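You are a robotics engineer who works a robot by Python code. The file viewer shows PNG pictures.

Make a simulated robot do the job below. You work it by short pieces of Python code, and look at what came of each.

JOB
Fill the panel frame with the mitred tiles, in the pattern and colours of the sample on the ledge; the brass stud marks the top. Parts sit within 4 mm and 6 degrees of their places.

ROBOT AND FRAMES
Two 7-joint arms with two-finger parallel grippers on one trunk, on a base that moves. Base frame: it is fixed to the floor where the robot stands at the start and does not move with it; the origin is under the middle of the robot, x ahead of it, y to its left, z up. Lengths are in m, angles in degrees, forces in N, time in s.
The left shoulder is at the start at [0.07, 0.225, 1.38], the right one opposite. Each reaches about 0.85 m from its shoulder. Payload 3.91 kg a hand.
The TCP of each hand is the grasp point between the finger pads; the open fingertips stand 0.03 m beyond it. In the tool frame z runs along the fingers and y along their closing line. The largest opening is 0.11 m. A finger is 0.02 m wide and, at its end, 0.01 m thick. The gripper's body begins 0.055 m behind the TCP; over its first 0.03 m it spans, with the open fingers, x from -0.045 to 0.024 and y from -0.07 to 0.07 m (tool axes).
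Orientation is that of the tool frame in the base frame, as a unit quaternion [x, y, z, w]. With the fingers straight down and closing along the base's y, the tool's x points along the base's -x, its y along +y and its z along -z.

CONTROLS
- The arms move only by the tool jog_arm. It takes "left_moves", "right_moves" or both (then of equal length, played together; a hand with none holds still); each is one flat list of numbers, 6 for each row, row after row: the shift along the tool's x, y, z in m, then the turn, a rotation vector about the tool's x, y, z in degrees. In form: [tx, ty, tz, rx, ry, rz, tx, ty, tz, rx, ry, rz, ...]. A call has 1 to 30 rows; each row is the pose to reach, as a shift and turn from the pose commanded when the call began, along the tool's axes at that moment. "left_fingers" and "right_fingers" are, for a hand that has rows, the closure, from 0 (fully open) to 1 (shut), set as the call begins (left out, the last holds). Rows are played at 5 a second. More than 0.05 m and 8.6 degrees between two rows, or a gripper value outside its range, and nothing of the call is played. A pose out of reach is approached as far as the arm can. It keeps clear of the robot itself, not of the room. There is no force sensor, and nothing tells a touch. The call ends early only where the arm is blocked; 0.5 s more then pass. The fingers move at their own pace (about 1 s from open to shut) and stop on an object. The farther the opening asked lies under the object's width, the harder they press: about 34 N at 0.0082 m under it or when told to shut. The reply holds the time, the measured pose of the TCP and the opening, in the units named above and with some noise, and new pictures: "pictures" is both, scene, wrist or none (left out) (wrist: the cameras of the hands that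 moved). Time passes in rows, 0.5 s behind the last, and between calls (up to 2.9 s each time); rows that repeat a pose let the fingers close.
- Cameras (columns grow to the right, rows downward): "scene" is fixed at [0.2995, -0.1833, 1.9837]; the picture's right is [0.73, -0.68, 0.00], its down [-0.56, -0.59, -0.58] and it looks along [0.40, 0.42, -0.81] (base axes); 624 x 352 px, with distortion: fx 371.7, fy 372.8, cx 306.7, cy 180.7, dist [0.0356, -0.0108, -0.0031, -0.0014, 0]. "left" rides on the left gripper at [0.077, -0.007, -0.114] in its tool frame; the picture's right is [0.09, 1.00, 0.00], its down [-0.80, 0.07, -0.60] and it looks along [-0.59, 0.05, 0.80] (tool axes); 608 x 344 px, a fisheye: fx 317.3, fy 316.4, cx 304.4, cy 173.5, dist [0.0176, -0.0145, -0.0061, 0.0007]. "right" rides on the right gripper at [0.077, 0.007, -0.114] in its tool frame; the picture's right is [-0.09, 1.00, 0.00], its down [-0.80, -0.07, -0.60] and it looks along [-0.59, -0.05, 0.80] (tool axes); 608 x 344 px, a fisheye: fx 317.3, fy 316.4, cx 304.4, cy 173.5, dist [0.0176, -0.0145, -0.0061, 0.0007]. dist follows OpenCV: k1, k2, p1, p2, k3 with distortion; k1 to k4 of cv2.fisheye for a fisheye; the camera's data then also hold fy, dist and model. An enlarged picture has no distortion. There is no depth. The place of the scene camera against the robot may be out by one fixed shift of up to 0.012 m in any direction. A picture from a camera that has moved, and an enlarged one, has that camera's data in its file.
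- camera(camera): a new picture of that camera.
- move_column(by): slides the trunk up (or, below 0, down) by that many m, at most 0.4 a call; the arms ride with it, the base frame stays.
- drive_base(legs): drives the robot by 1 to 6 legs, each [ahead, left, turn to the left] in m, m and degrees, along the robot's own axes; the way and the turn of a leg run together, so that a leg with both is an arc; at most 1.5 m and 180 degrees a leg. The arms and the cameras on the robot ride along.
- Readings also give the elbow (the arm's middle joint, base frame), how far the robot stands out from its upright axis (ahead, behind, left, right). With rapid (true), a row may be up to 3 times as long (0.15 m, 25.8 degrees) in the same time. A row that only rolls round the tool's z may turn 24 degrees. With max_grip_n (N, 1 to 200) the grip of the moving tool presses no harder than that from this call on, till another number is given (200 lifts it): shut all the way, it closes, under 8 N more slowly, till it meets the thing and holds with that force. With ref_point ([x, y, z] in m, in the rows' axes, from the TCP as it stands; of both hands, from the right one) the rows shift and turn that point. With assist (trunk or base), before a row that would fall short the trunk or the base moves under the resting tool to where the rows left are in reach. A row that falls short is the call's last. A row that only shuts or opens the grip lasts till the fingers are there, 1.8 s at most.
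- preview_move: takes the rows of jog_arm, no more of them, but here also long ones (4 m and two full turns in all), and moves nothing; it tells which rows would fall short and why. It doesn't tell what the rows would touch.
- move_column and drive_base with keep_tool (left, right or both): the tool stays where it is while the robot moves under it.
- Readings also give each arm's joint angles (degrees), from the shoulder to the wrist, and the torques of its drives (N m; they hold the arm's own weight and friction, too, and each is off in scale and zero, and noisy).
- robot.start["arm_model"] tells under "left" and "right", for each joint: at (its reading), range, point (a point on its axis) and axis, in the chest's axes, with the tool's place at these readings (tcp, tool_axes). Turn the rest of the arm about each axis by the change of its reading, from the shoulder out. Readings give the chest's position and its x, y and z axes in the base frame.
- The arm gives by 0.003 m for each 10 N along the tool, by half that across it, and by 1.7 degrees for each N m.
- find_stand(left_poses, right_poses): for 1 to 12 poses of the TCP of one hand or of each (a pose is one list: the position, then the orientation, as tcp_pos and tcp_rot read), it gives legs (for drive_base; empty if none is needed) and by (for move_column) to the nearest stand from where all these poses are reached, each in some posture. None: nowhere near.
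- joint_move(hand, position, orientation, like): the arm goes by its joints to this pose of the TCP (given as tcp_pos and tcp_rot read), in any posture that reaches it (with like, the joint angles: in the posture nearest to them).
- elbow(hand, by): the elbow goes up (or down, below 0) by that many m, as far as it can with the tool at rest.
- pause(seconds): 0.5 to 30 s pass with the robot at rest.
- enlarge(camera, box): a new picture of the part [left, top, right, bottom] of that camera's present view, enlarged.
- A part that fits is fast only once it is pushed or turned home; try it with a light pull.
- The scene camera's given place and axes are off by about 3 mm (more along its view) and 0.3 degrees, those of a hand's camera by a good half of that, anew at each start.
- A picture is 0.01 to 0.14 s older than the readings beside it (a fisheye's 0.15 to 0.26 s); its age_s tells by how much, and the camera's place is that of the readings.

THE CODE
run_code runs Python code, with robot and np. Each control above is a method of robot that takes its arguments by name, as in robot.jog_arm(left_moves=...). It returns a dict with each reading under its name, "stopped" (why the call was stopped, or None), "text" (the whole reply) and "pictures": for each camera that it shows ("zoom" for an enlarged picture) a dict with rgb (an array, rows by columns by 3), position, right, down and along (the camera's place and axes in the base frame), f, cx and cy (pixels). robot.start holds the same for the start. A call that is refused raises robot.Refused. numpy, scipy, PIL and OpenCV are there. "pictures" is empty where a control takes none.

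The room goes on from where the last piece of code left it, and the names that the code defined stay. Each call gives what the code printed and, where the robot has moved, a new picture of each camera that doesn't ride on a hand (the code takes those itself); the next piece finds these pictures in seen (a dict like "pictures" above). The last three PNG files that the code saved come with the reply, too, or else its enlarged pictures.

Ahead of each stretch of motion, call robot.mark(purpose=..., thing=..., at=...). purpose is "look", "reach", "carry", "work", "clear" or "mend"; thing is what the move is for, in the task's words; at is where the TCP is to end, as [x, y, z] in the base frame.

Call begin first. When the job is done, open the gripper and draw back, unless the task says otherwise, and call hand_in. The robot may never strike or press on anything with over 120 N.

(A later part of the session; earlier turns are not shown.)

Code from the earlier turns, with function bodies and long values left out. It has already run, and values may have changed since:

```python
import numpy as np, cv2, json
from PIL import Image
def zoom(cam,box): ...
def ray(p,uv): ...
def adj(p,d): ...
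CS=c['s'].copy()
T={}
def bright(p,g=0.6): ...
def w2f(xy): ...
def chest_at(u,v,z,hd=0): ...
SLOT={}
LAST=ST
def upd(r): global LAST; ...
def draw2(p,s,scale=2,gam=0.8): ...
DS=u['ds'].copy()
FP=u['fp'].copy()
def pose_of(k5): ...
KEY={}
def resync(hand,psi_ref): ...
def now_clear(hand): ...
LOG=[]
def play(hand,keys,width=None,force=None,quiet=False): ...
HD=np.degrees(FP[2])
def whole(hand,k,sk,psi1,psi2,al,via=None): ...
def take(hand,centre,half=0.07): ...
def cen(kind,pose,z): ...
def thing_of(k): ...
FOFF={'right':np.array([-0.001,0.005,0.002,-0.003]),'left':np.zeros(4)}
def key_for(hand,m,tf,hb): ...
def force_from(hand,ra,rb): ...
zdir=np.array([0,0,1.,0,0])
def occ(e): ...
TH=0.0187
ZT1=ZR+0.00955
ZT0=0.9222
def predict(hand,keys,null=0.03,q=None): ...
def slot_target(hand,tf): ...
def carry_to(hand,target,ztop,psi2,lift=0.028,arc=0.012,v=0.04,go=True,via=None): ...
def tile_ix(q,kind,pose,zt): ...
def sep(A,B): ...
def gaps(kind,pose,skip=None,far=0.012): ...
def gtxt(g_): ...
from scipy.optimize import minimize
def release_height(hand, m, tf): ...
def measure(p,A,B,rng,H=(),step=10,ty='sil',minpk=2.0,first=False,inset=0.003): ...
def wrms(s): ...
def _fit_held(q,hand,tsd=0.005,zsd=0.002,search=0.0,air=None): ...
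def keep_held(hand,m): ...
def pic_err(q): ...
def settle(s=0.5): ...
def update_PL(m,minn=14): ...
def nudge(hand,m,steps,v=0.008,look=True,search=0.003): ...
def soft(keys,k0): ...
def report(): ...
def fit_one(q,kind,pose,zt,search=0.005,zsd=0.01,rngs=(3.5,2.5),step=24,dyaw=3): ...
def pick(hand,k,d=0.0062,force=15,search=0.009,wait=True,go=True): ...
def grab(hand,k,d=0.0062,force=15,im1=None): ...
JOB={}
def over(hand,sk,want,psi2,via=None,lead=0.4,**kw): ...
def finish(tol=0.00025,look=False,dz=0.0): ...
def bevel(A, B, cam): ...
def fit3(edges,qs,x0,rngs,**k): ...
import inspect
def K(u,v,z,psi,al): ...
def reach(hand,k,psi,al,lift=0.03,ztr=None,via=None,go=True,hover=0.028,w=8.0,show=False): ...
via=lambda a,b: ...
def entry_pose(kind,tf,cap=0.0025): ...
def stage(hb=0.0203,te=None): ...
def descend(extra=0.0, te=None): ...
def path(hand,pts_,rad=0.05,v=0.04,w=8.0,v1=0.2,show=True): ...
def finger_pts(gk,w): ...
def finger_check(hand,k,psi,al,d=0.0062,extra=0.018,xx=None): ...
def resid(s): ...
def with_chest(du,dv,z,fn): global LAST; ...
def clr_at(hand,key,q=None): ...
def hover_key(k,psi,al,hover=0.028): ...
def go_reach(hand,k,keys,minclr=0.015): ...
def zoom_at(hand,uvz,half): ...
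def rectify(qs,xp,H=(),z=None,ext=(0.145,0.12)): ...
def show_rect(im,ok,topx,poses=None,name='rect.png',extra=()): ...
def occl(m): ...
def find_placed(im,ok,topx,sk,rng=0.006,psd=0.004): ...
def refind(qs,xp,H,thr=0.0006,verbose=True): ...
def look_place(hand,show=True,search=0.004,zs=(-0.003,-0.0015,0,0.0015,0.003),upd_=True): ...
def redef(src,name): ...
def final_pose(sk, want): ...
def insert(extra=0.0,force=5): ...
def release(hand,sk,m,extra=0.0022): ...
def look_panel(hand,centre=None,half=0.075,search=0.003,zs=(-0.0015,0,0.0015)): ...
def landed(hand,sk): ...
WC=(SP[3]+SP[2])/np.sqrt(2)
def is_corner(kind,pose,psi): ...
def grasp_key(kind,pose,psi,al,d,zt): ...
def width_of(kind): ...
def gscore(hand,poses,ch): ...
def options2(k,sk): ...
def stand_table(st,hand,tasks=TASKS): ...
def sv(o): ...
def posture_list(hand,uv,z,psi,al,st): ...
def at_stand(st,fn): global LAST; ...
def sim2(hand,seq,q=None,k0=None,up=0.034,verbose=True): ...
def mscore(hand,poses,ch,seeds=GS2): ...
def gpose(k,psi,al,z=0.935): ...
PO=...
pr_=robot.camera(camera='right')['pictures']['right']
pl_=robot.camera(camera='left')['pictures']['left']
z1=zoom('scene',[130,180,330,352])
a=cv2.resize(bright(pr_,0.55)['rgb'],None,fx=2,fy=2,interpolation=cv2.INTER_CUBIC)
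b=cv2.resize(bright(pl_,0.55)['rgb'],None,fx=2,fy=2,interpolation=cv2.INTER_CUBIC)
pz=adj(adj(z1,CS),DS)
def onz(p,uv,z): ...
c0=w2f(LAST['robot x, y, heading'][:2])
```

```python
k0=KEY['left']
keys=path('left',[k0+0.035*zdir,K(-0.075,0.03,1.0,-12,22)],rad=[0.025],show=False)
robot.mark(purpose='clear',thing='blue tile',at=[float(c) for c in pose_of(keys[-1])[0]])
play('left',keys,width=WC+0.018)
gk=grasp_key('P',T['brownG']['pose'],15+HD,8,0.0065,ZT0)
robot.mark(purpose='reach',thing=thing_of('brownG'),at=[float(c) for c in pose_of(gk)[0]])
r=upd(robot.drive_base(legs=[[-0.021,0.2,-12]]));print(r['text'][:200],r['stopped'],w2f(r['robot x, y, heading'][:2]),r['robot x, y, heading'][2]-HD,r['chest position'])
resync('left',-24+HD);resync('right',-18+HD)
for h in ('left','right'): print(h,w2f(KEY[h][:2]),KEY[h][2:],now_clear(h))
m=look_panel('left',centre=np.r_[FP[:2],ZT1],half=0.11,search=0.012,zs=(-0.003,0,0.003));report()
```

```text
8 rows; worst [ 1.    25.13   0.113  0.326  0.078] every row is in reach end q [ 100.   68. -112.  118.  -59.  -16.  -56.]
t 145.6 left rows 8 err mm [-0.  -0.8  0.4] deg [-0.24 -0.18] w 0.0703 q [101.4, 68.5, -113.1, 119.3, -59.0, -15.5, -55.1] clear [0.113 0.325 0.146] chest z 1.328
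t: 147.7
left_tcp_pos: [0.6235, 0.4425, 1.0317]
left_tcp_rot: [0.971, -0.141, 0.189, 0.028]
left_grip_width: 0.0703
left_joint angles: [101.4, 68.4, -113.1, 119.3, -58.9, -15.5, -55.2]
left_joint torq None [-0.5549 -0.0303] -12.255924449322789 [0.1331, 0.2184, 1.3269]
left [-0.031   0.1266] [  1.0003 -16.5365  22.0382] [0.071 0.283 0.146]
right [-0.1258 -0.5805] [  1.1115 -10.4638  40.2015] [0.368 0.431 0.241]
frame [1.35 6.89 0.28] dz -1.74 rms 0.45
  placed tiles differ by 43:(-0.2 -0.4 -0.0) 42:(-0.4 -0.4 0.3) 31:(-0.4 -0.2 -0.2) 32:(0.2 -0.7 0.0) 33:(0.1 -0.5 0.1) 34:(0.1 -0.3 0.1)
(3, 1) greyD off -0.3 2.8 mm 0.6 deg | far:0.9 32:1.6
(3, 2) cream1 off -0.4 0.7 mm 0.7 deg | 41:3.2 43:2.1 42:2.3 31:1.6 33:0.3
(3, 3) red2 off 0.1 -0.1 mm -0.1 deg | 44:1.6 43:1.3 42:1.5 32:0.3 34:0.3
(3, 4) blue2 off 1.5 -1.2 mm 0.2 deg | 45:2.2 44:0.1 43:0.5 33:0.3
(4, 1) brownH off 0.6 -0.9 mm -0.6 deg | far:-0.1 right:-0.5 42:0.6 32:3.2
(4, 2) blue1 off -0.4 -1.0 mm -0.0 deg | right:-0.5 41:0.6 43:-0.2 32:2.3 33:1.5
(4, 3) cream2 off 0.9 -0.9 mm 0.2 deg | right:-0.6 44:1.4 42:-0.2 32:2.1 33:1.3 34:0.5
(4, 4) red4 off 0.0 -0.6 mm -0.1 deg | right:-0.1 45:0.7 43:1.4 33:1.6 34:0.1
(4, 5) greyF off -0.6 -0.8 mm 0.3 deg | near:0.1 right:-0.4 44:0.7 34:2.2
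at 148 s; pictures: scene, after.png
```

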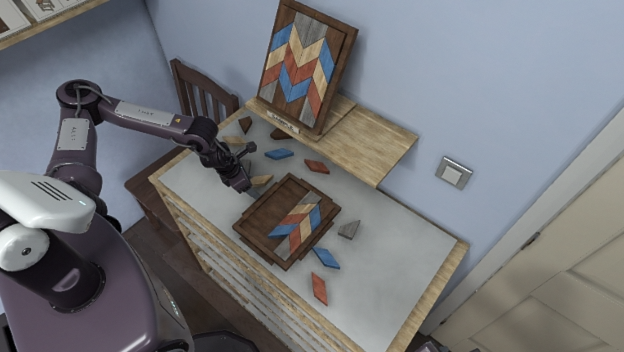

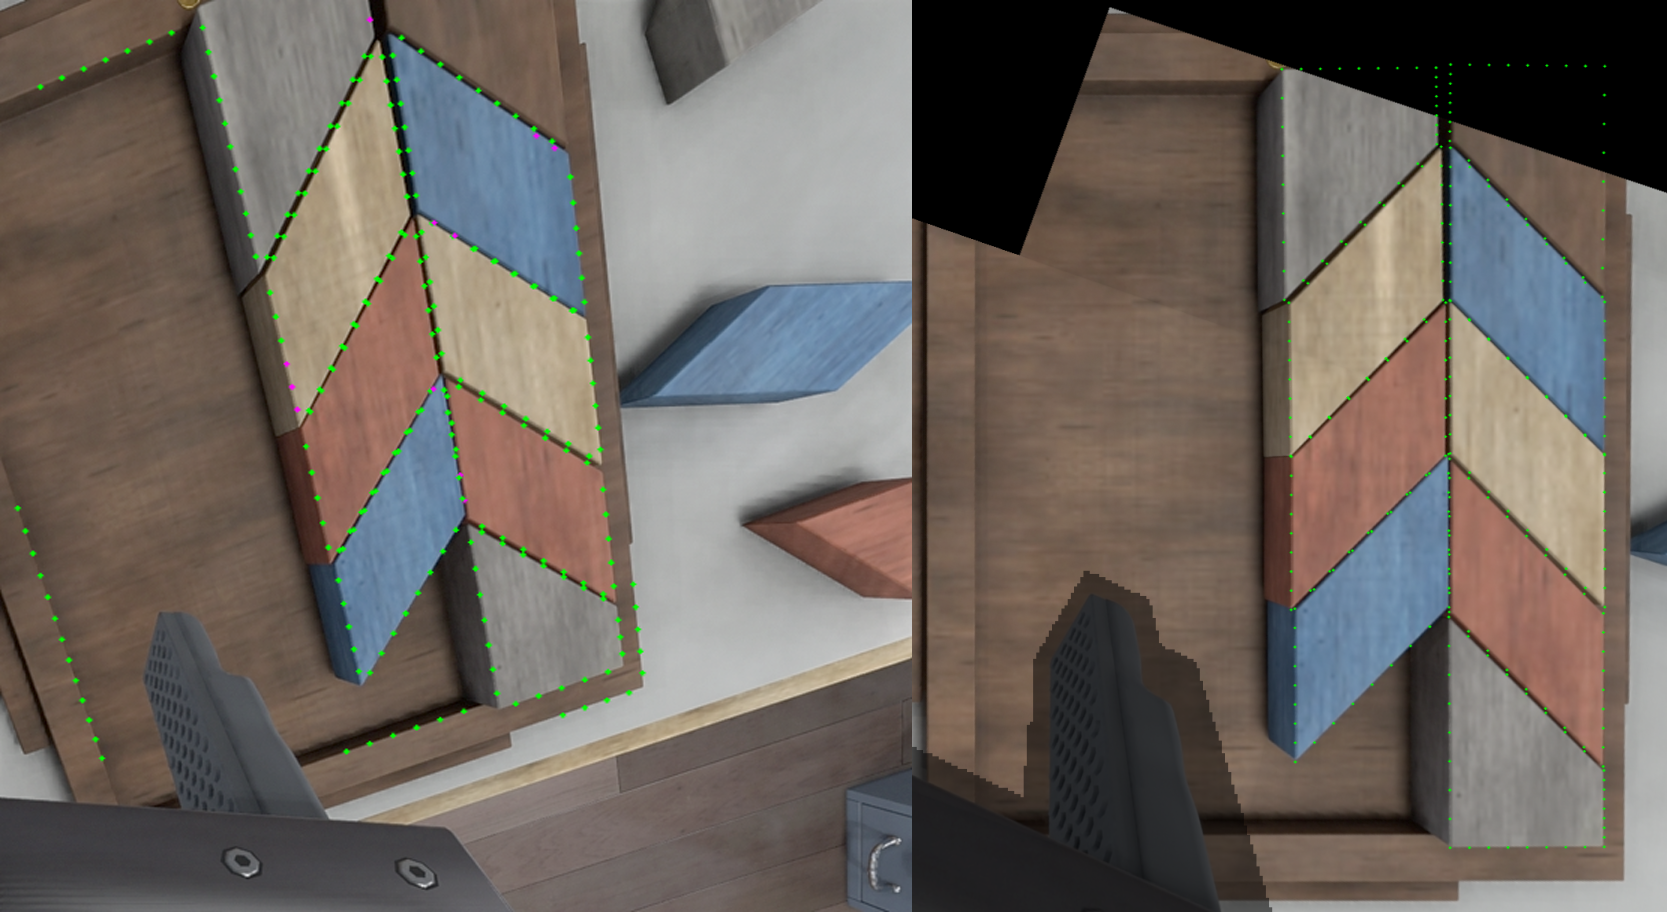

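```python
FOFF['left']=np.r_[m['xp'][:3]-FP,m['xp'][3]];FOFF['left'][1]=0.005
for p1,p2,al in ((15,135,0),(15,135,8),(15,135,16),(60,180,10),(60,180,20),(-120,0,0),(-120,0,12)):
    sim2('left',[('brownG',(3,5),p1,p2,al)]);print('    ',whole('left','brownG',(3,5),p1,p2,al)[0][:200],finger_check('left','brownG',p1,al))
```

```text
brownG  (3, 5) 15>135 a0 | ok 1 mg 10 clr 0.027 [  92.   63. -119.   64.  -65.   12.  -59.] | ok 1 mg 7 clr 0.053 low 0.078 [  86.   29. -105.   99.  -74.   -6.  128.]
     every row is in reach {'cream3': 55.9, 'greyC': 43.3, 'frame': np.float64(219.8)}
brownG  (3, 5) 15>135 a8 | ok 1 mg 15 clr 0.030 [  91.   71. -116.   76.  -59.    2.  -56.] | ok 1 mg 2 clr 0.067 low 0.078 [  88.   22. -108.   91.  -78.    3.  126.]
     every row is in reach {'cream3': 55.7, 'greyC': 43.3, 'frame': np.float64(219.8)}
brownG  (3, 5) 15>135 a16 | ok 1 mg 22 clr 0.040 [  90.   77. -115.   85.  -53.   -7.  -55.] | ok 0 mg 0 clr 0.078 low 0.076 [  92.   13. -115.   82.  -79.   14.  124.]
     every row is in reach {'cream3': 55.8, 'greyC': 43.3, 'frame': np.float64(220.0)}
brownG  (3, 5) 60>180 a10 | ok 1 mg 14 clr 0.031 [  90.   65. -115.   72.  -65.   -3.   -9.] | ok 1 mg 1 clr 0.038 low 0.078 [  86.   27. -105.   92.  -76.    6.  167.]
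     every row is in reach {'cream3': 20.7, 'greyC': 55.0, 'frame': np.float64(237.3)}
brownG  (3, 5) 60>180 a20 | ok 1 mg 14 clr 0.046 [  89.   66. -114.   80.  -64.  -16.   -4.] | ok 0 mg 0 clr 0.029 low 0.074 [  90.   23. -112.   82.  -74.   21.  161.]
     every row is in reach {'cream3': 20.5, 'greyC': 56.1, 'frame': np.float64(238.4)}
brownG  (3, 5) -120>0 a0 | ok 0 mg 0 clr 0.035 [ 108.   55. -147.   68.  -48.   26. -172.] | ok 0 mg 0 clr 0.053 low 0.078 [  92.   28. -112.  101.  -69.   -3.   -5.]
     left hand would fall short: row 12, 13, 14, 15, 16 (row 12: joint 3, 7 at its end (1 is at the shoulder); short by 0.008 m and 3.0 degrees; another posture of the arm reaches the last pose; with assis {'cream3': 21.2, 'greyC': 54.0, 'frame': np.float64(236.4)}
brownG  (3, 5) -120>0 a12 | ok 0 mg 0 clr 0.052 [ 103.   50. -147.   55.  -44.   49. -172.] | ok 0 mg 0 clr 0.075 low 0.077 [  91.   28. -113.  110.  -69.  -18.    3.]
     left hand would fall short: row 12, 13, 14, 15, 16 (row 12: joint 3, 7 at its end (1 is at the shoulder); short by 0.019 m and 7.0 degrees; another posture of the arm reaches the last pose; with assis {'cream3': 21.9, 'greyC': 53.5, 'frame': np.float64(236.0)}
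at 148 s; pictures: scene
```

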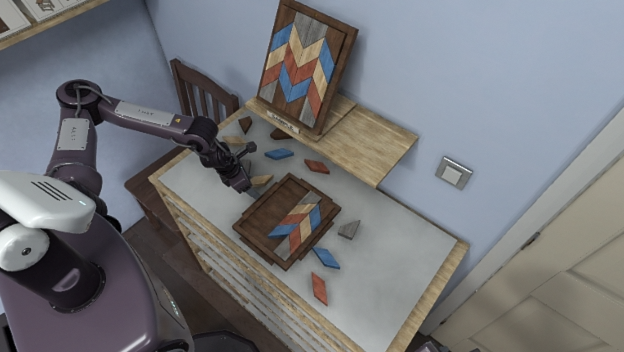

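```python
reach('left','brownG',15,4,lift=0,via=[K(-0.04,0.3,0.99,2,12)],show=True)
def pick(hand,k,d=0.0062,force=15,search=0.009,wait=True,go=True):
    kind=T[k]['kind'];p0=T[k]['pose']+np.r_[FOFF[hand][:2]*0.7,0]
    if wait: settle()
    q=take(hand,cen(kind,p0,ZT0),0.07);xx,s=fit_one(q,kind,p0,ZT0-0.0015,search=search,zsd=0.004,step=16,rngs=(5,3,2))
    print('tile off',np.round((xx-np.r_[T[k]['pose'],ZT0])*[1000,1000,57.3,1000],2),'rms %.2f'%s.rms,'n',sum(map(len,s.parts)))
    im1=draw2(q,s,1,0.7);Image.fromarray(im1).save('pick.png');T[k]['seen']=xx;T[k]['q']=q
    if s.rms>0.6 or abs(xx[3]-ZT0+0.0015)>0.0045: raise RuntimeError('doubtful fit')
    if go: grab(hand,k,d,force,im1)
pick('left','brownG',go=False)
```

```text
reach brownG 10 rows; worst [13.031  0.056  0.177  0.094] every row is in reach end q [  95.   69. -116.   72.  -67.    6.  -58.]
[-0.032  0.145] 0.999 -21 21 [23.865  0.069  0.281  0.145] [ 101.   70. -113.  118.  -60.  -15.  -55.]
[-0.034  0.175] 0.997 -17 19 [21.697  0.065  0.277  0.144] [ 102.   73. -113.  117.  -62.  -14.  -54.]
[-0.035  0.212] 0.995 -11 17 [19.104  0.061  0.271  0.143] [ 102.   77. -113.  115.  -65.  -13.  -54.]
[-0.036  0.25 ] 0.993 -6 15 [16.713  0.056  0.264  0.141] [ 103.   80. -113.  112.  -67.  -11.  -53.]
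[-0.031  0.287] 0.989 0 12 [14.749  0.062  0.252  0.139] [ 103.   81. -113.  106.  -69.   -8.  -54.]
[-0.019  0.321] 0.985 5 10 [13.471  0.082  0.232  0.135] [ 102.   80. -113.   98.  -71.   -5.  -55.]
[0.003 0.348] 0.979 10 7 [13.031  0.103  0.203  0.13 ] [ 101.   75. -114.   87.  -71.   -0.  -56.]
[0.018 0.367] 0.969 13 5 [13.695  0.105  0.183  0.12 ] [  99.   71. -115.   78.  -70.    4.  -58.]
[0.021 0.376] 0.953 14 4 [15.802  0.104  0.178  0.103] [  96.   69. -116.   74.  -68.    5.  -58.]
[0.022 0.38 ] 0.944 15 4 [17.052  0.103  0.177  0.094] [  95.   69. -116.   72.  -67.    6.  -58.]
t 150.9 left rows 10 err mm [ 0.6 -2.7  0.2] deg [-0.22 -0.18] w 0.0703 q [95.5, 69.8, -115.8, 74.2, -67.1, 5.3, -57.6] clear [0.105 0.176 0.094] chest z 1.3279
tile off [ 1.55  7.53  0.24 -2.45] rms 0.23 n 43
at 151 s; pictures: scene, pick.png
```

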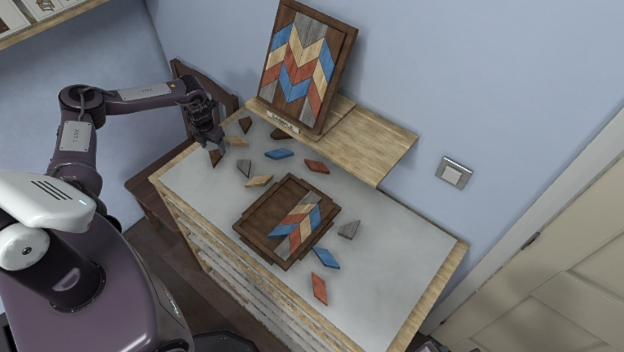

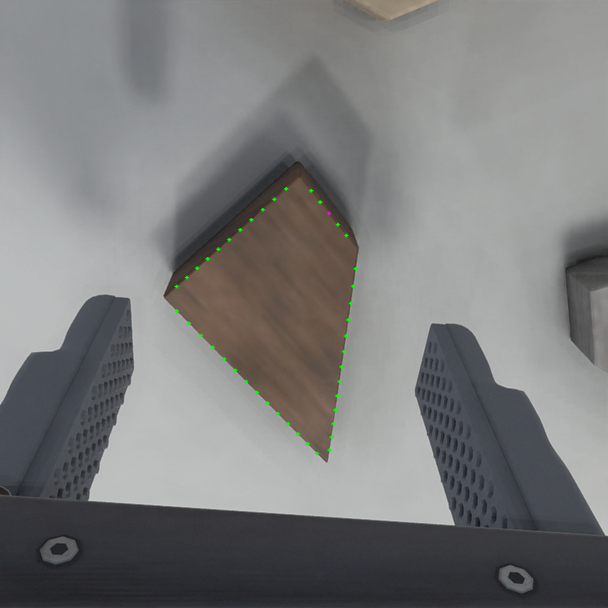

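```python
src=inspect.getsource(grasp_key).replace("off=-(fw-bk)/3","off=-(fw-bk)/(2.1 if al<12 else 3)");redef(src,'grasp_key')
grab('left','brownG',d=0.0062)
want={'near':0.45,(4,5):0.45}
tf=final_pose((3,5),want);te=entry_pose('P',tf);print((tf-SLOT[(3,5)]['pose'])*1000,gtxt(gaps('P',tf)),(te-tf)*1000,gtxt(gaps('P',te)))
keys=carry_to('left',slot_target('left',te),ZT1+TH+0.0055,135+HD,go=False,via=lambda a,b:[K(-0.07,0.24,a[2],62,4)])
for k_,p_ in zip(keys,predict('left',keys)): print(np.round(w2f(k_[:2]),3),k_[2:].round(3),p_[1:5].round(3),p_[5:].round())
```

```text
t 152.6 left rows 4 err mm [-2.  -1.4 -1.3] deg [-0.2 -0.4] w 0.0703 q [90.9, 68.2, -116.3, 71.1, -62.5, 6.4, -57.8] clear [0.107 0.178 0.063] chest z 1.3279
t 154.3 left rows 1 err mm [-1.5 -1.5 -0.9] deg [-0.19 -0.02] w 0.0511 q [90.9, 68.4, -116.2, 71.3, -62.4, 6.1, -57.7] clear [0.108 0.179 0.063] chest z 1.3279
gripped: shift [-0.07  0.03  0.12 -0.32] depth 5.9 rms 0.38
[-0.3491 -0.7222  0.    ] near:0.5 45:0.5 44:1.3 34:1.4 [0.4615 0.296  3.1244] near:0.8 45:0.9 44:1.2 34:0.8
carry 19 rows; worst [5.259 0.091 0.178 0.083] every row is in reach end q [  92.   26. -108.   97.  -76.    2.  128.]
[0.021 0.383] [ 0.932 22.813  4.   ] [18.837  0.105  0.178  0.083] [  93.   68. -116.   71.  -65.    6.  -58.]
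[0.016 0.372] [ 0.959 24.91   4.   ] [14.253  0.105  0.184  0.109] [  96.   70. -114.   76.  -70.    4.  -55.]
[0.001 0.349] [ 0.962 32.597  4.   ] [12.673  0.098  0.203  0.112] [  96.   72. -113.   82.  -71.    1.  -42.]
[-0.014  0.326] [ 0.962 40.347  4.   ] [11.587  0.092  0.223  0.112] [  96.   73. -112.   88.  -72.   -1.  -30.]
[-0.029  0.304] [ 0.962 48.098  4.   ] [10.503  0.091  0.244  0.112] [  96.   74. -111.   94.  -73.   -3.  -17.]
[-0.043  0.281] [ 0.962 55.848  4.   ] [9.436 0.095 0.266 0.112] [  95.   73. -110.   99.  -75.   -5.   -5.]
[-0.056  0.257] [ 0.962 63.598  4.   ] [8.444 0.1   0.287 0.112] [  95.   72. -110.  103.  -76.   -6.    8.]
[-0.066  0.231] [ 0.962 71.349  4.   ] [7.558 0.106 0.306 0.112] [  94.   70. -109.  106.  -76.   -6.   21.]
[-0.072  0.204] [ 0.962 79.099  4.   ] [6.804 0.111 0.316 0.112] [  94.   67. -109.  108.  -77.   -6.   34.]
[-0.076  0.176] [ 0.962 86.849  4.   ] [6.209 0.109 0.32  0.112] [  94.   62. -109.  109.  -78.   -6.   47.]
[-0.079  0.147] [ 0.962 94.6    4.   ] [5.761 0.109 0.322 0.112] [  93.   58. -108.  109.  -78.   -5.   60.]
[-0.082  0.118] [  0.962 102.35    4.   ] [5.455 0.111 0.324 0.112] [  93.   53. -108.  108.  -79.   -4.   72.]
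[-0.085  0.089] [  0.962 110.101   4.   ] [5.292 0.114 0.327 0.112] [  93.   48. -107.  107.  -79.   -3.   84.]
[-0.088  0.06 ] [  0.962 117.851   4.   ] [5.259 0.116 0.329 0.112] [  92.   43. -107.  106.  -79.   -2.   95.]
[-0.091  0.031] [  0.962 125.601   4.   ] [5.332 0.119 0.332 0.112] [  92.   38. -106.  104.  -79.   -1.  106.]
[-0.093  0.004] [  0.962 132.971   4.   ] [5.51  0.122 0.335 0.112] [  92.   33. -106.  102.  -78.    0.  116.]
[-0.095 -0.017] [  0.962 138.605   4.   ] [5.865 0.125 0.338 0.112] [  92.   29. -106.  100.  -78.    1.  123.]
[-0.097 -0.031] [  0.959 142.352   4.   ] [6.638 0.127 0.34  0.109] [  92.   27. -106.   98.  -77.    2.  128.]
[-0.097 -0.033] [  0.95 142.75   4.  ] [8.165 0.126 0.339 0.1  ] [  92.   26. -108.   97.  -76.    2.  128.]
at 154 s; pictures: scene, pick.png
```

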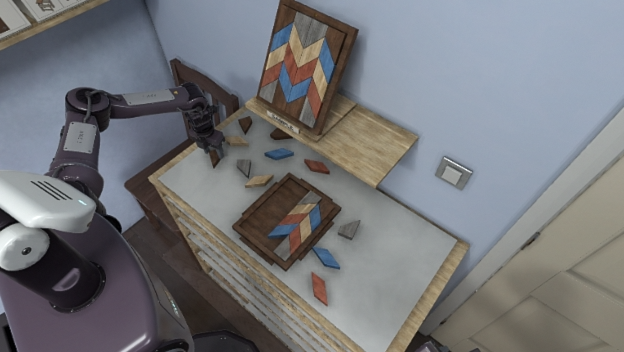

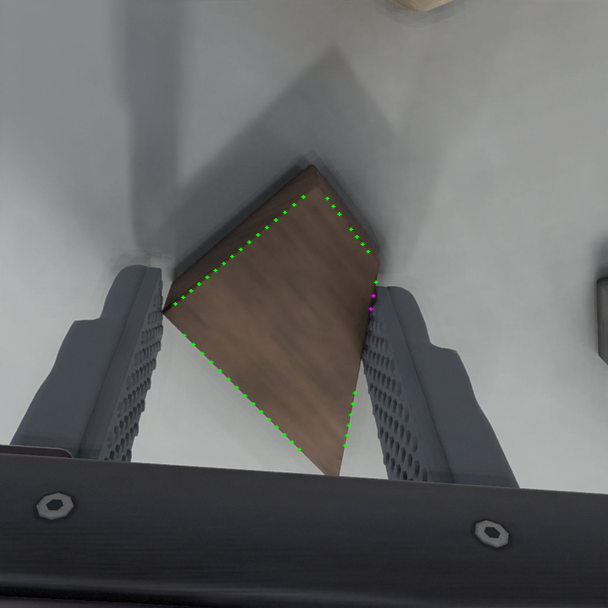

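```python
WALLS=('near','far','left','right')
def entry_pose(kind,tf,cap=0.0025,walls=True):
    ks_=[k_ for k_ in gaps(kind,tf,far=0.009) if walls or k_ not in WALLS]
    def gv(x): g_=gaps(kind,tf+[x[0]/1000,x[1]/1000,x[2]/57.3],far=1);return np.array([g_[k_] for k_ in ks_])*1000
    r=minimize(lambda x:-x[3]+0.004*(x[0]**2+x[1]**2)+2*x[2]**2,np.zeros(4),constraints=[dict(type='ineq',fun=lambda x:np.r_[gv(x)-x[3],cap*1000-x[3]])],method='SLSQP',options=dict(eps=1e-3))
    g0=r.x[3];x=r.x[:3]
    if g0<cap*1000-0.05:
        r2=minimize(lambda y:(np.maximum(0,cap*1000-gv(y))**2).sum()+0.004*(y[0]**2+y[1]**2)+8*y[2]**2,x,constraints=[dict(type='ineq',fun=lambda y:gv(y)-(g0-0.03))],method='SLSQP',options=dict(eps=1e-3));x=r2.x
    return tf+[x[0]/1000,x[1]/1000,x[2]/57.3]
def over(hand,sk,want,psi2,via=None,lead=0.1,walls=True,**kw):
    kind=SLOT[sk]['kind'];tf=final_pose(sk,want);te=entry_pose(kind,tf,walls=walls)
    print('final',(tf-SLOT[sk]['pose'])[:2]*1000,gtxt(gaps(kind,tf)),'| entry',(te-tf)[:2]*1000,gtxt(gaps(kind,te)))
    JOB.update(hand=hand,sk=sk,want=want)
    carry_to(hand,slot_target(hand,te+(te-tf)*lead),ZT1+FOFF[hand][3]*0.5+TH+0.0055,psi2+HD,via=via,**kw)
    settle();m=look_place(hand,search=0.008,zs=(-0.0045,-0.003,-0.0015,0,0.0015,0.003,0.0045));keep_held(hand,m);JOB['m']=m;return m
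def rim_in(hb=0.0115,tl=None,force=None,cap=0.0025):
    # down beside the neighbours with the underside still above the rim, then slide in over it
    hand,sk,want,m=JOB['hand'],JOB['sk'],JOB['want'],JOB['m'];kind=SLOT[sk]['kind']
    tf=final_pose(sk,want);te=entry_pose(kind,tf,walls=False,cap=cap);tl=tf if tl is None else tl
    print('entry',(te-tf)[:2]*1000,gtxt(gaps(kind,te)),'| low',gtxt(gaps(kind,tl)))
    JOB['m']=m=nudge(hand,m,[(te,min(0.021,m['hb']-0.001)),(te,hb+0.0005),(tl,hb)],force=force);return m
def rim_down(tl=None,look=True,force=5):
    hand,sk,want,m=JOB['hand'],JOB['sk'],JOB['want'],JOB['m'];tf=final_pose(sk,want) if tl is None else tl;hr=release_height(hand,m,tf)
    m2=nudge(hand,m,[(tf,min(0.0105,m['hb']-0.0003)),(tf,hr)],force=force,look=look,v=0.005)
    if look: JOB['m']=m2
    return m2
want={'near':0.8,(4,5):0.6}
m=over('left',(3,5),want,135,walls=False,via=lambda a,b:[K(-0.07,0.24,a[2],62,4)])
```

```text
final [-0.     -0.5725] near:0.8 45:0.6 44:1.1 34:1.0 | entry [-3.9902  1.8674] near:-3.2 45:2.5 44:5.3 34:2.5
carry 19 rows; worst [5.293 0.091 0.178 0.083] every row is in reach end q [  91.   26. -108.   98.  -76.    1.  129.]
t 159.1 left rows 19 err mm [ 0.6 -1.7  0.7] deg [-0.04 -0.23] w 0.0511 q [96.8, 25.2, -113.9, 101.0, -71.0, 4.5, 131.9] clear [0.14  0.353 0.1  ] chest z 1.327
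grain shift [ 0.13 -0.05  0.04] corr 0.89
held moved [ 0.14 -0.03  0.04  0.    0.    0.  ] tilt [-0.13 -0.31] depth 5.8 rms 0.00
frame [-0.51  2.88  0.23] dz -1.85 tilt [0.01 0.18] rms 0.29 n 151 | tile in frame [-113.76  -21.07   -0.24] bottom 25.1
  gaps near:-1.5 45:4.7 44:5.7 34:-0.5
at 160 s; pictures: scene, place.png
```

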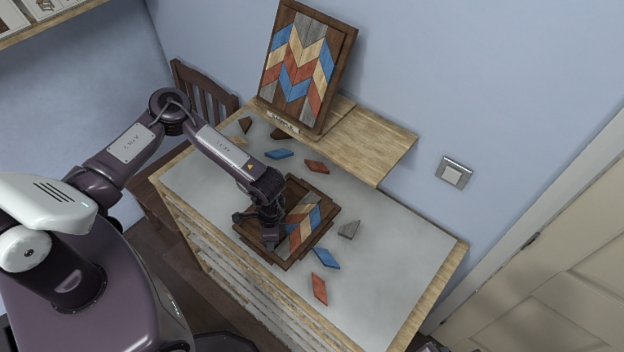

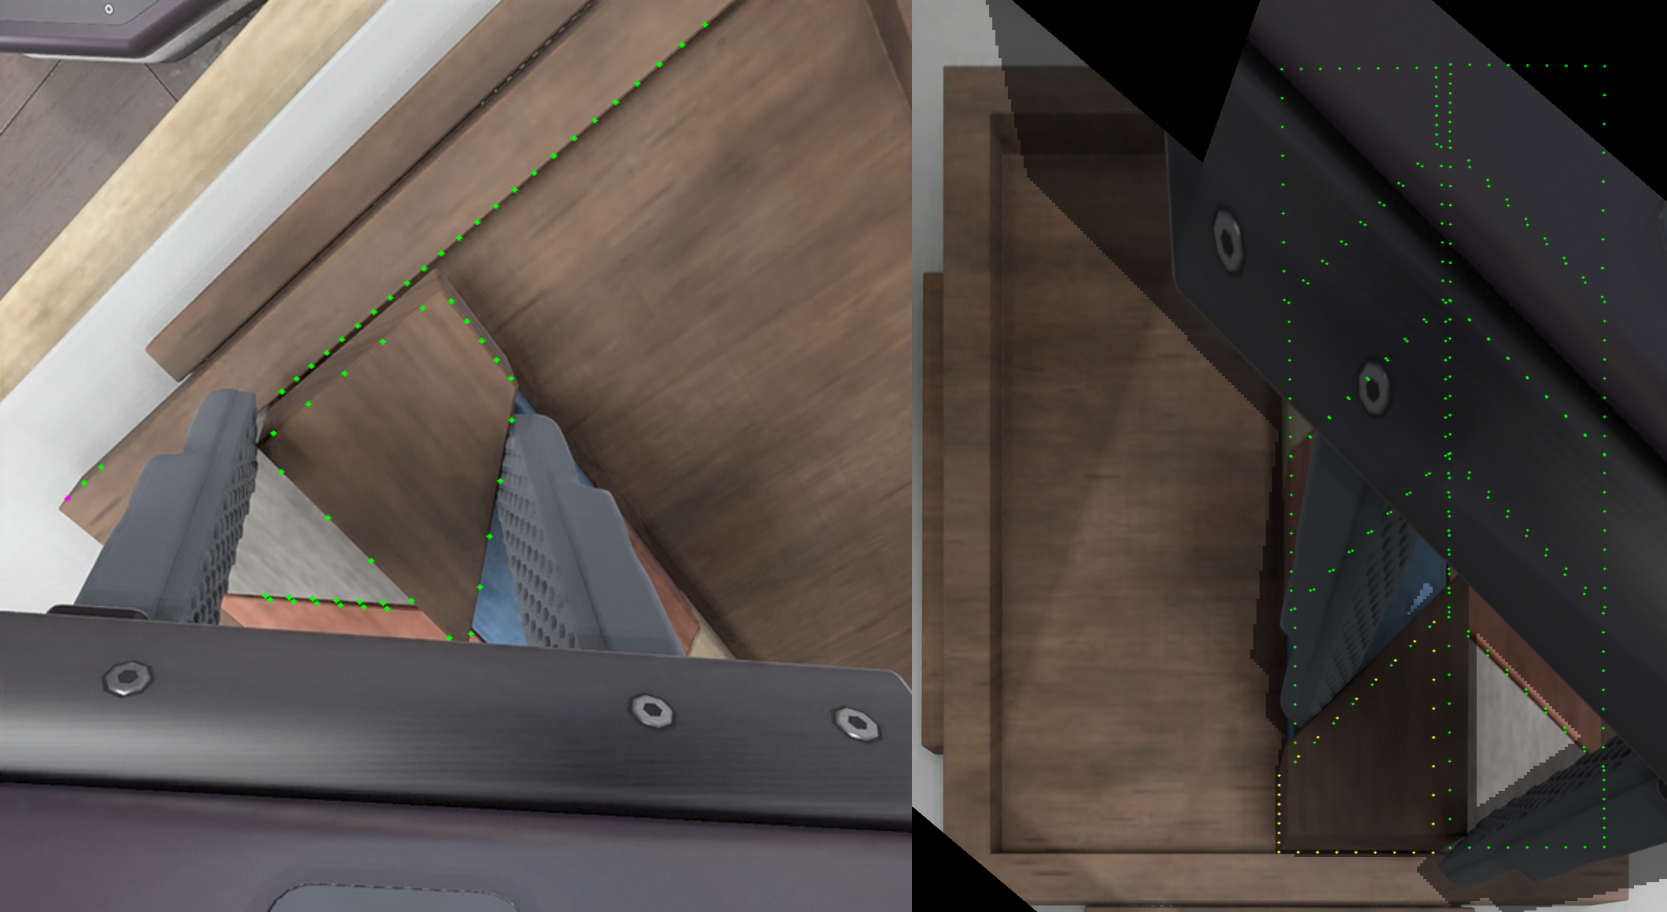

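```python
m=rim_in()
```

```text
entry [-3.9902  1.8674] near:-3.2 45:2.5 44:5.3 34:2.5 | low near:0.8 45:0.6 44:1.1 34:1.0
t 160.9 left rows 4 err mm [ 0.4 -1.5 -0. ] deg [-0.28 -0.23] w 0.0511 q [95.0, 24.0, -114.5, 99.1, -69.8, 3.4, 131.2] clear [0.138 0.351 0.086] chest z 1.327
grain shift [ 0.08  0.03 -0.04] corr 0.89
held moved [ 0.07  0.04 -0.04  0.    0.    0.  ] tilt [-0.25 -0.31] depth 5.8 rms 0.00
frame [0.3  2.48 0.25] dz -1.67 tilt [0.19 0.16] rms 0.30 n 96 | tile in frame [-112.29  -24.76   -0.36] bottom 11.3
  gaps near:-0.1 45:0.9 44:2.0 34:1.0
  commanded [  2.22  -4.36 -13.62] missed by [-0.76  0.66 -0.17 -0.36] F [-0.4 -0.   0.2]
at 161 s; pictures: scene, place.png
```

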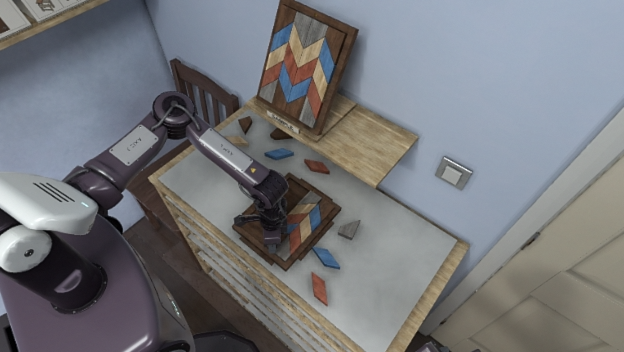

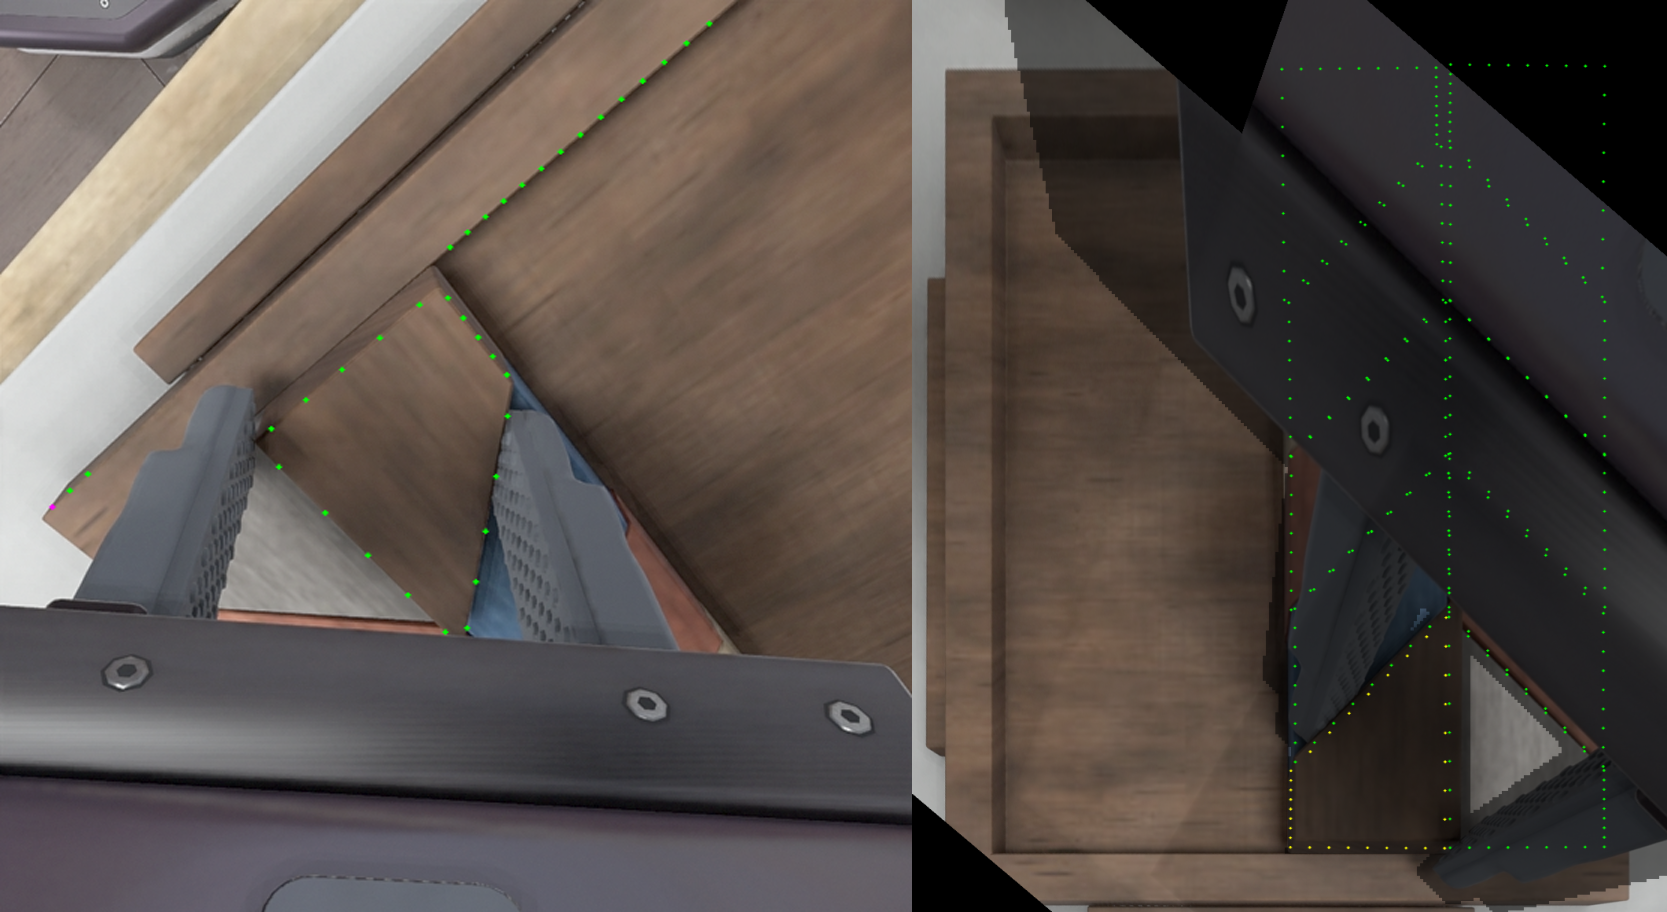

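```python
JOB['want']={'near':1.15,(4,5):0.6}
def rim_down(tl=None,look=True,force=5):
    hand,sk,want,m=JOB['hand'],JOB['sk'],JOB['want'],JOB['m'];tf=final_pose(sk,want) if tl is None else tl;hr=release_height(hand,m,tf)
    k1=key_for(hand,m,tf,min(0.011,m['hb']));k2=key_for(hand,m,tf,hr);r0=LAST
    play(hand,[k1,(k1+k2)/2,k2],force=force)
    if not look: return
    settle();m2=JOB['m']=look_place(hand,search=0.003)
    print('  missed by',np.r_[(m2['rel'][:2]-tf[:2])*1000,(m2['hb']-hr)*1000].round(2),'F',force_from(hand,r0,LAST)[0].round(1));return m2
m=rim_down(force=7)
```

```text
t 162.2 left rows 3 err mm [ 1.6 -2.6 -0.5] deg [-0.16 -0.16] w 0.0517 q [94.4, 23.4, -114.6, 97.9, -69.6, 3.3, 131.3] clear [0.135 0.348 0.081] chest z 1.327
grain shift [-0.    0.   -0.03] corr 0.90
held moved [-0.    0.   -0.03  0.    0.    0.  ] tilt [-0.23 -0.29] depth 5.9 rms 0.00
frame [-0.06  3.05  0.29] dz -1.45 tilt [0.15 0.26] rms 0.28 n 122 | tile in frame [-111.04  -26.02    0.15] bottom 6.6
  gaps near:1.2 45:0.2 44:0.4 34:1.1
  missed by [ 0.15 -0.6  -0.2 ] F [0.5 0.8 0. ]
at 163 s; pictures: scene, place.png
```

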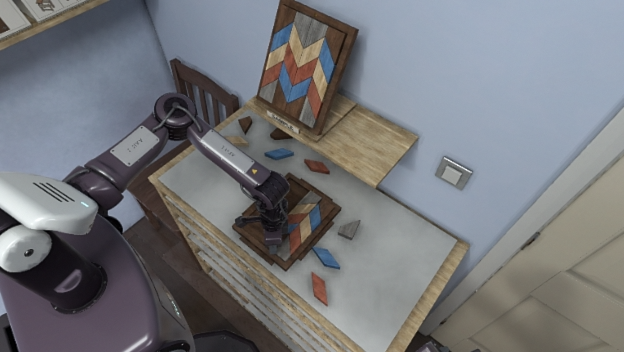

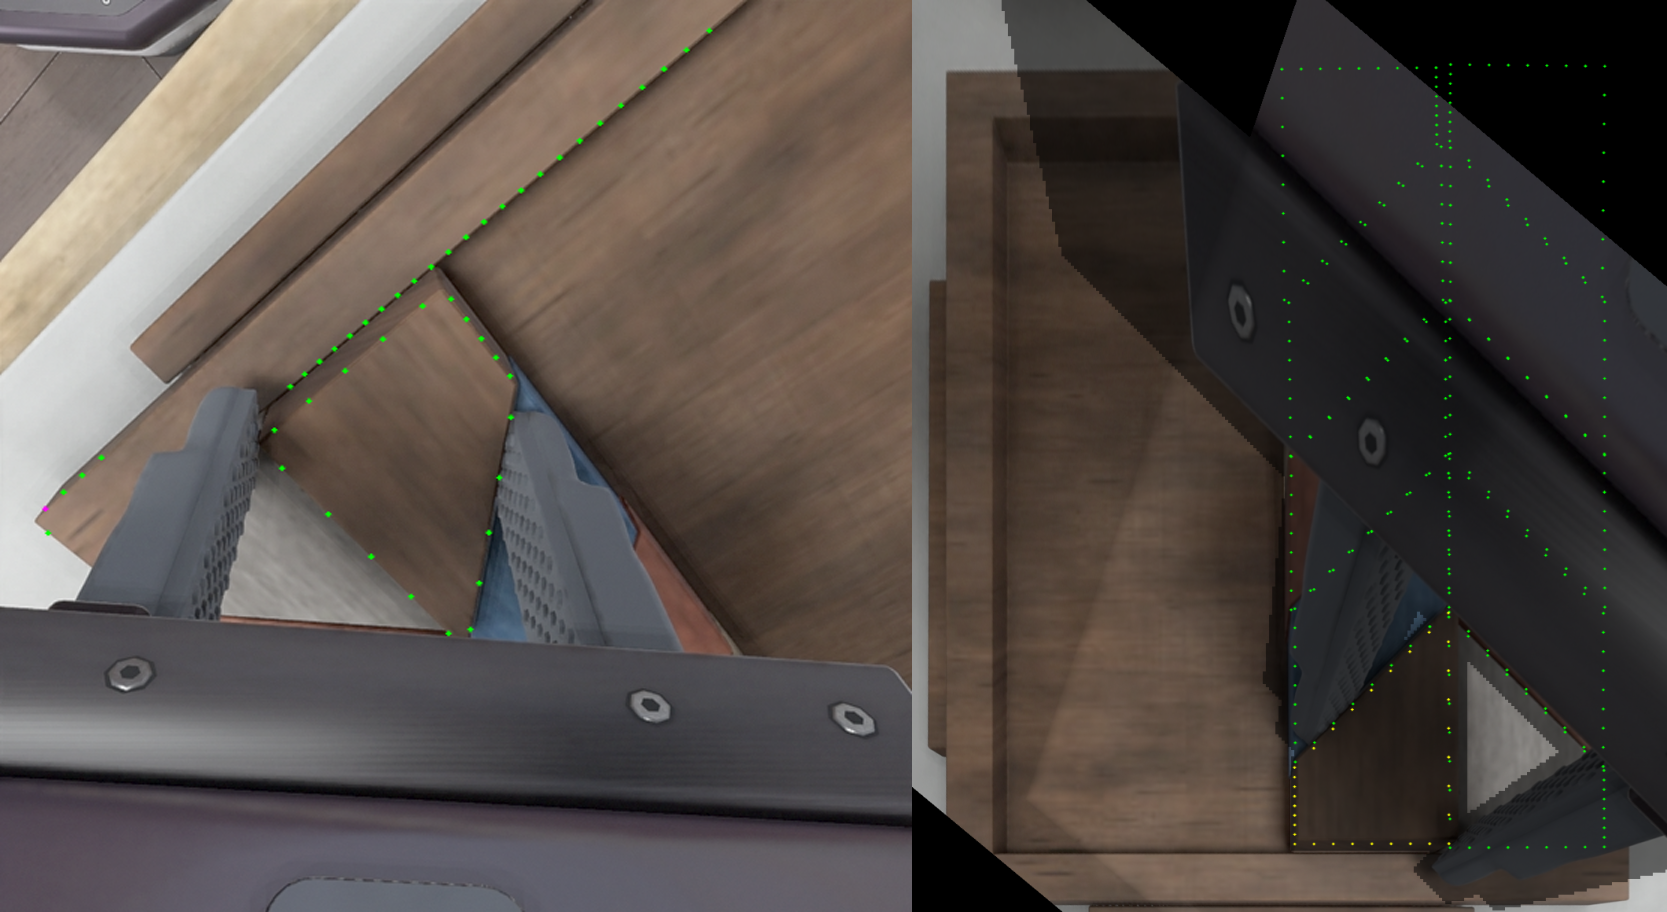

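```python
release('left',(3,5),JOB['m'])
print(finger_check('left','greyC',37,40));sim2('left',[('greyC',(2,1),37,0,40)])
via=[K(-0.07,0.13,0.975,80,14)]
keys=reach('left','greyC',37,40,via=via,go=False,show=True)
```

```text
t 164.0 left rows 1 err mm [-0.3 -0.6 -0.3] deg [-0.17  0.13] w 0.0619 q [94.4, 23.3, -114.6, 97.9, -69.9, 3.4, 131.4] clear [0.135 0.348 0.081] chest z 1.327
{'cream3': 86.6, 'cream4': 49.7, 'frame': np.float64(111.8)}
greyC   (2, 1) 37>0 a40 | ok 1 mg 0 clr 0.056 [ 103.   46. -144.   95.  -50.  -34.    8.] | ok 1 mg 6 clr 0.040 low 0.058 [  92.   32. -123.   88.  -41.  -34.  -26.]
reach greyC 17 rows; worst [2.508 0.043 0.235 0.074] every row is in reach end q [ 107.   48. -143.   98.  -54.  -33.    7.]
[-0.098 -0.036] 0.95 136 4 [13.211  0.132  0.345  0.1  ] [  96.   24. -114.   99.  -71.    5.  131.]
[-0.096 -0.025] 0.973 132 5 [11.557  0.132  0.345  0.123] [ 100.   26. -114.  101.  -72.    8.  128.]
[-0.092 -0.003] 0.975 124 6 [11.566  0.127  0.34   0.125] [ 102.   28. -117.  102.  -72.    9.  119.]
[-0.089  0.02 ] 0.975 117 7 [11.722  0.122  0.333  0.125] [ 104.   29. -120.  103.  -72.   10.  109.]
[-0.085  0.042] 0.975 109 9 [11.869  0.119  0.327  0.125] [ 106.   31. -122.  103.  -72.   10.  101.]
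[-0.08   0.065] 0.975 102 10 [11.991  0.116  0.322  0.125] [ 108.   33. -125.  104.  -72.    9.   92.]
[-0.074  0.088] 0.975 94 12 [12.015  0.113  0.316  0.125] [ 109.   34. -128.  105.  -72.    8.   83.]
[-0.065  0.11 ] 0.975 87 14 [12.024  0.109  0.309  0.124] [ 111.   34. -131.  105.  -72.    6.   74.]
[-0.054  0.132] 0.975 80 17 [12.123  0.105  0.301  0.123] [ 112.   35. -133.  104.  -72.    4.   66.]
[-0.039  0.154] 0.975 73 20 [11.088  0.099  0.292  0.122] [ 113.   36. -136.  104.  -72.    0.   57.]
[-0.022  0.176] 0.975 66 23 [8.782 0.082 0.282 0.12 ] [ 114.   36. -138.  103.  -71.   -4.   49.]
[-0.001  0.197] 0.975 59 27 [6.719 0.067 0.27  0.117] [ 114.   37. -140.  102.  -70.   -9.   42.]
[0.02  0.219] 0.975 53 31 [4.879 0.054 0.257 0.114] [ 114.   38. -142.  101.  -68.  -15.   34.]
[0.041 0.239] 0.975 47 35 [3.344 0.044 0.245 0.11 ] [ 113.   41. -144.  100.  -65.  -21.   25.]
[0.056 0.255] 0.968 42 38 [2.508 0.043 0.238 0.1  ] [ 112.   44. -144.  100.  -60.  -27.   17.]
[0.062 0.264] 0.953 39 39 [2.699 0.054 0.236 0.084] [ 110.   46. -144.   99.  -56.  -31.   11.]
[0.064 0.269] 0.944 37 40 [3.909 0.061 0.235 0.074] [ 107.   48. -143.   98.  -54.  -33.    7.]
at 164 s; pictures: scene
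```

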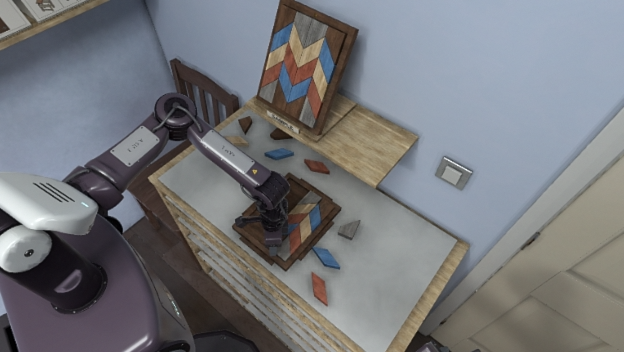

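```python
for via in ([K(-0.05,0.1,0.975,55,8)],[K(-0.04,0.1,0.97,40,10)],[K(-0.04,0.08,0.97,30,16)],[K(-0.05,0.05,0.97,60,4),K(-0.01,0.17,0.97,25,25)]):
    keys=reach('left','greyC',37,37,via=via,go=False,ztr=0.968)
PO2={'gCp':gpose('greyC',37,37,0.92),'gCs':((0.106,0.025),0.94,0,37),'c3p':gpose('cream3',-51,25,0.92),'c3s':((0.05,0.025),0.95,45,25),'r1p':gpose('red1',-64,52,0.92),'r1s':((0.0,0.025),0.95,45,52),'b4p':gpose('blue4',-31,40),'b4s':((-0.05,0.025),0.95,45,40),'bBp':gpose('brownB',-43,46,0.92),'bBs':((-0.106,0.031),0.95,45,46)}
print('     ',' '.join('%4s'%k for k in PO2))
for z_ in (1.2,1.24,1.28,1.33,1.36,1.38,1.4,1.42,1.44):
    sc,Q,pts=mscore('left',list(PO2.values()),chest_at(-0.555,-0.03,z_,-12.3));print('%.2f '%z_,' '.join('%4d'%s_ for s_ in sc),Q[4].round(),Q[5].round(),Q[9].round())
```

```text
reach greyC 18 rows; worst [4.297 0.04  0.229 0.077] every row is in reach end q [ 108.   50. -142.   97.  -54.  -30.    5.]
reach greyC 19 rows; worst [4.859 0.04  0.229 0.077] every row is in reach end q [ 107.   50. -141.   97.  -54.  -30.    4.]
reach greyC 20 rows; worst [4.058 0.04  0.229 0.077] every row is in reach end q [ 108.   50. -142.   97.  -54.  -30.    5.]
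reach greyC 20 rows; worst [4.743 0.041 0.229 0.077] every row is in reach end q [ 106.   51. -140.   97.  -55.  -31.    4.]
       gCp  gCs  c3p  c3s  r1p  r1s  b4p  b4s  bBp  bBs
1.20     8   20   21   10   25    3   35    9   30    9 [  87.   42. -106.   51.  -26.   37. -109.] [ 123.  -10. -140.   98.  -81.    4.   60.] [ 134.  -11. -133.  119.  -75.   13.   77.]
1.24    12   22   26   11   26    2   37    8   26    7 [  83.   39. -109.   47.  -19.   38. -108.] [ 115.  -10. -140.   94.  -82.   -1.   61.] [ 125.  -12. -135.  116.  -76.    7.   79.]
1.28    31   38   31   11   25    0   36    7   17    5 [  78.   36. -110.   41.  -14.   40. -106.] [ 107.  -10. -141.   89.  -83.   -6.   62.] [ 117.  -13. -137.  112.  -78.    2.   81.]
1.33    39   46   36   12   26    4   40    6  -99    3 [  71.   29. -112.   29.   -6.   45. -104.] [  40.   26.  -70.   94.   -3. -111.  -67.] [ 105.  -13. -140.  105.  -81.   -5.   81.]
1.36    44   46   36   16    5    7   38    6  -99    1 [  64.   18. -112.    7.   -1.   53. -101.] [  40.   25.  -72.   90.   -4. -107.  -63.] [  99.  -12. -140.  100.  -82.  -10.   80.]
1.38    47   46   33   19  -99    9   37    9  -99    2 [  60.   13. -111.    2.    0.   56. -101.] [  39.   24.  -74.   87.   -4. -105.  -61.] [  31.   31.  -75.  106.   -1. -113.  -57.]
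1.40    49   46   30   22  -99   12   36   11  -99    4 [  59.   14. -110.    2.    0.   54. -103.] [  39.   23.  -76.   84.   -4. -103.  -60.] [  30.   30.  -76.  103.   -2. -110.  -55.]
1.42    52   46   25   26  -99   14   34   14  -99    7 [  58.   14. -108.    2.    0.   53. -104.] [  39.   22.  -78.   81.   -0. -100.  -60.] [  31.   29.  -79.  100.    0. -108.  -55.]
1.44    54   46   18   30  -99   16   32   16  -99    9 [  56.   14. -107.    2.    0.   52. -106.] [ 39.  21. -81.  77.   3. -98. -61.] [  30.   28.  -79.   96.   -3. -105.  -52.]
at 164 s; pictures: scene
```

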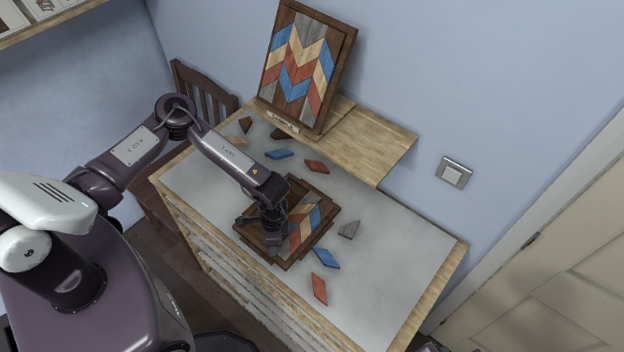

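```python
_reach_T=None
def with_off(hand,k,fn):
    old=T[k]['pose'].copy();T[k]['pose']=old+np.r_[FOFF[hand][0]*0.7,max(FOFF[hand][1],0.004),0]
    try: return fn()
    finally: T[k]['pose']=old
with_off('left','greyC',lambda:reach('left','greyC',37,37,via=[K(-0.05,0.1,0.972,55,8)],ztr=0.968))
pick('left','greyC',go=False)
```

```text
reach greyC 18 rows; worst [4.258 0.04  0.228 0.077] every row is in reach end q [ 108.   50. -142.   97.  -53.  -30.    4.]
t 168.3 left rows 18 err mm [-0.3  0.8 -0.5] deg [ 0.04 -0.03] w 0.0667 q [97.0, 58.0, -124.3, 97.3, -59.5, -36.8, -2.8] clear [0.059 0.228 0.077] chest z 1.3272
tile off [ 0.99  4.76  0.02 -2.06] rms 0.35 n 38
at 169 s; pictures: scene, pick.png
```

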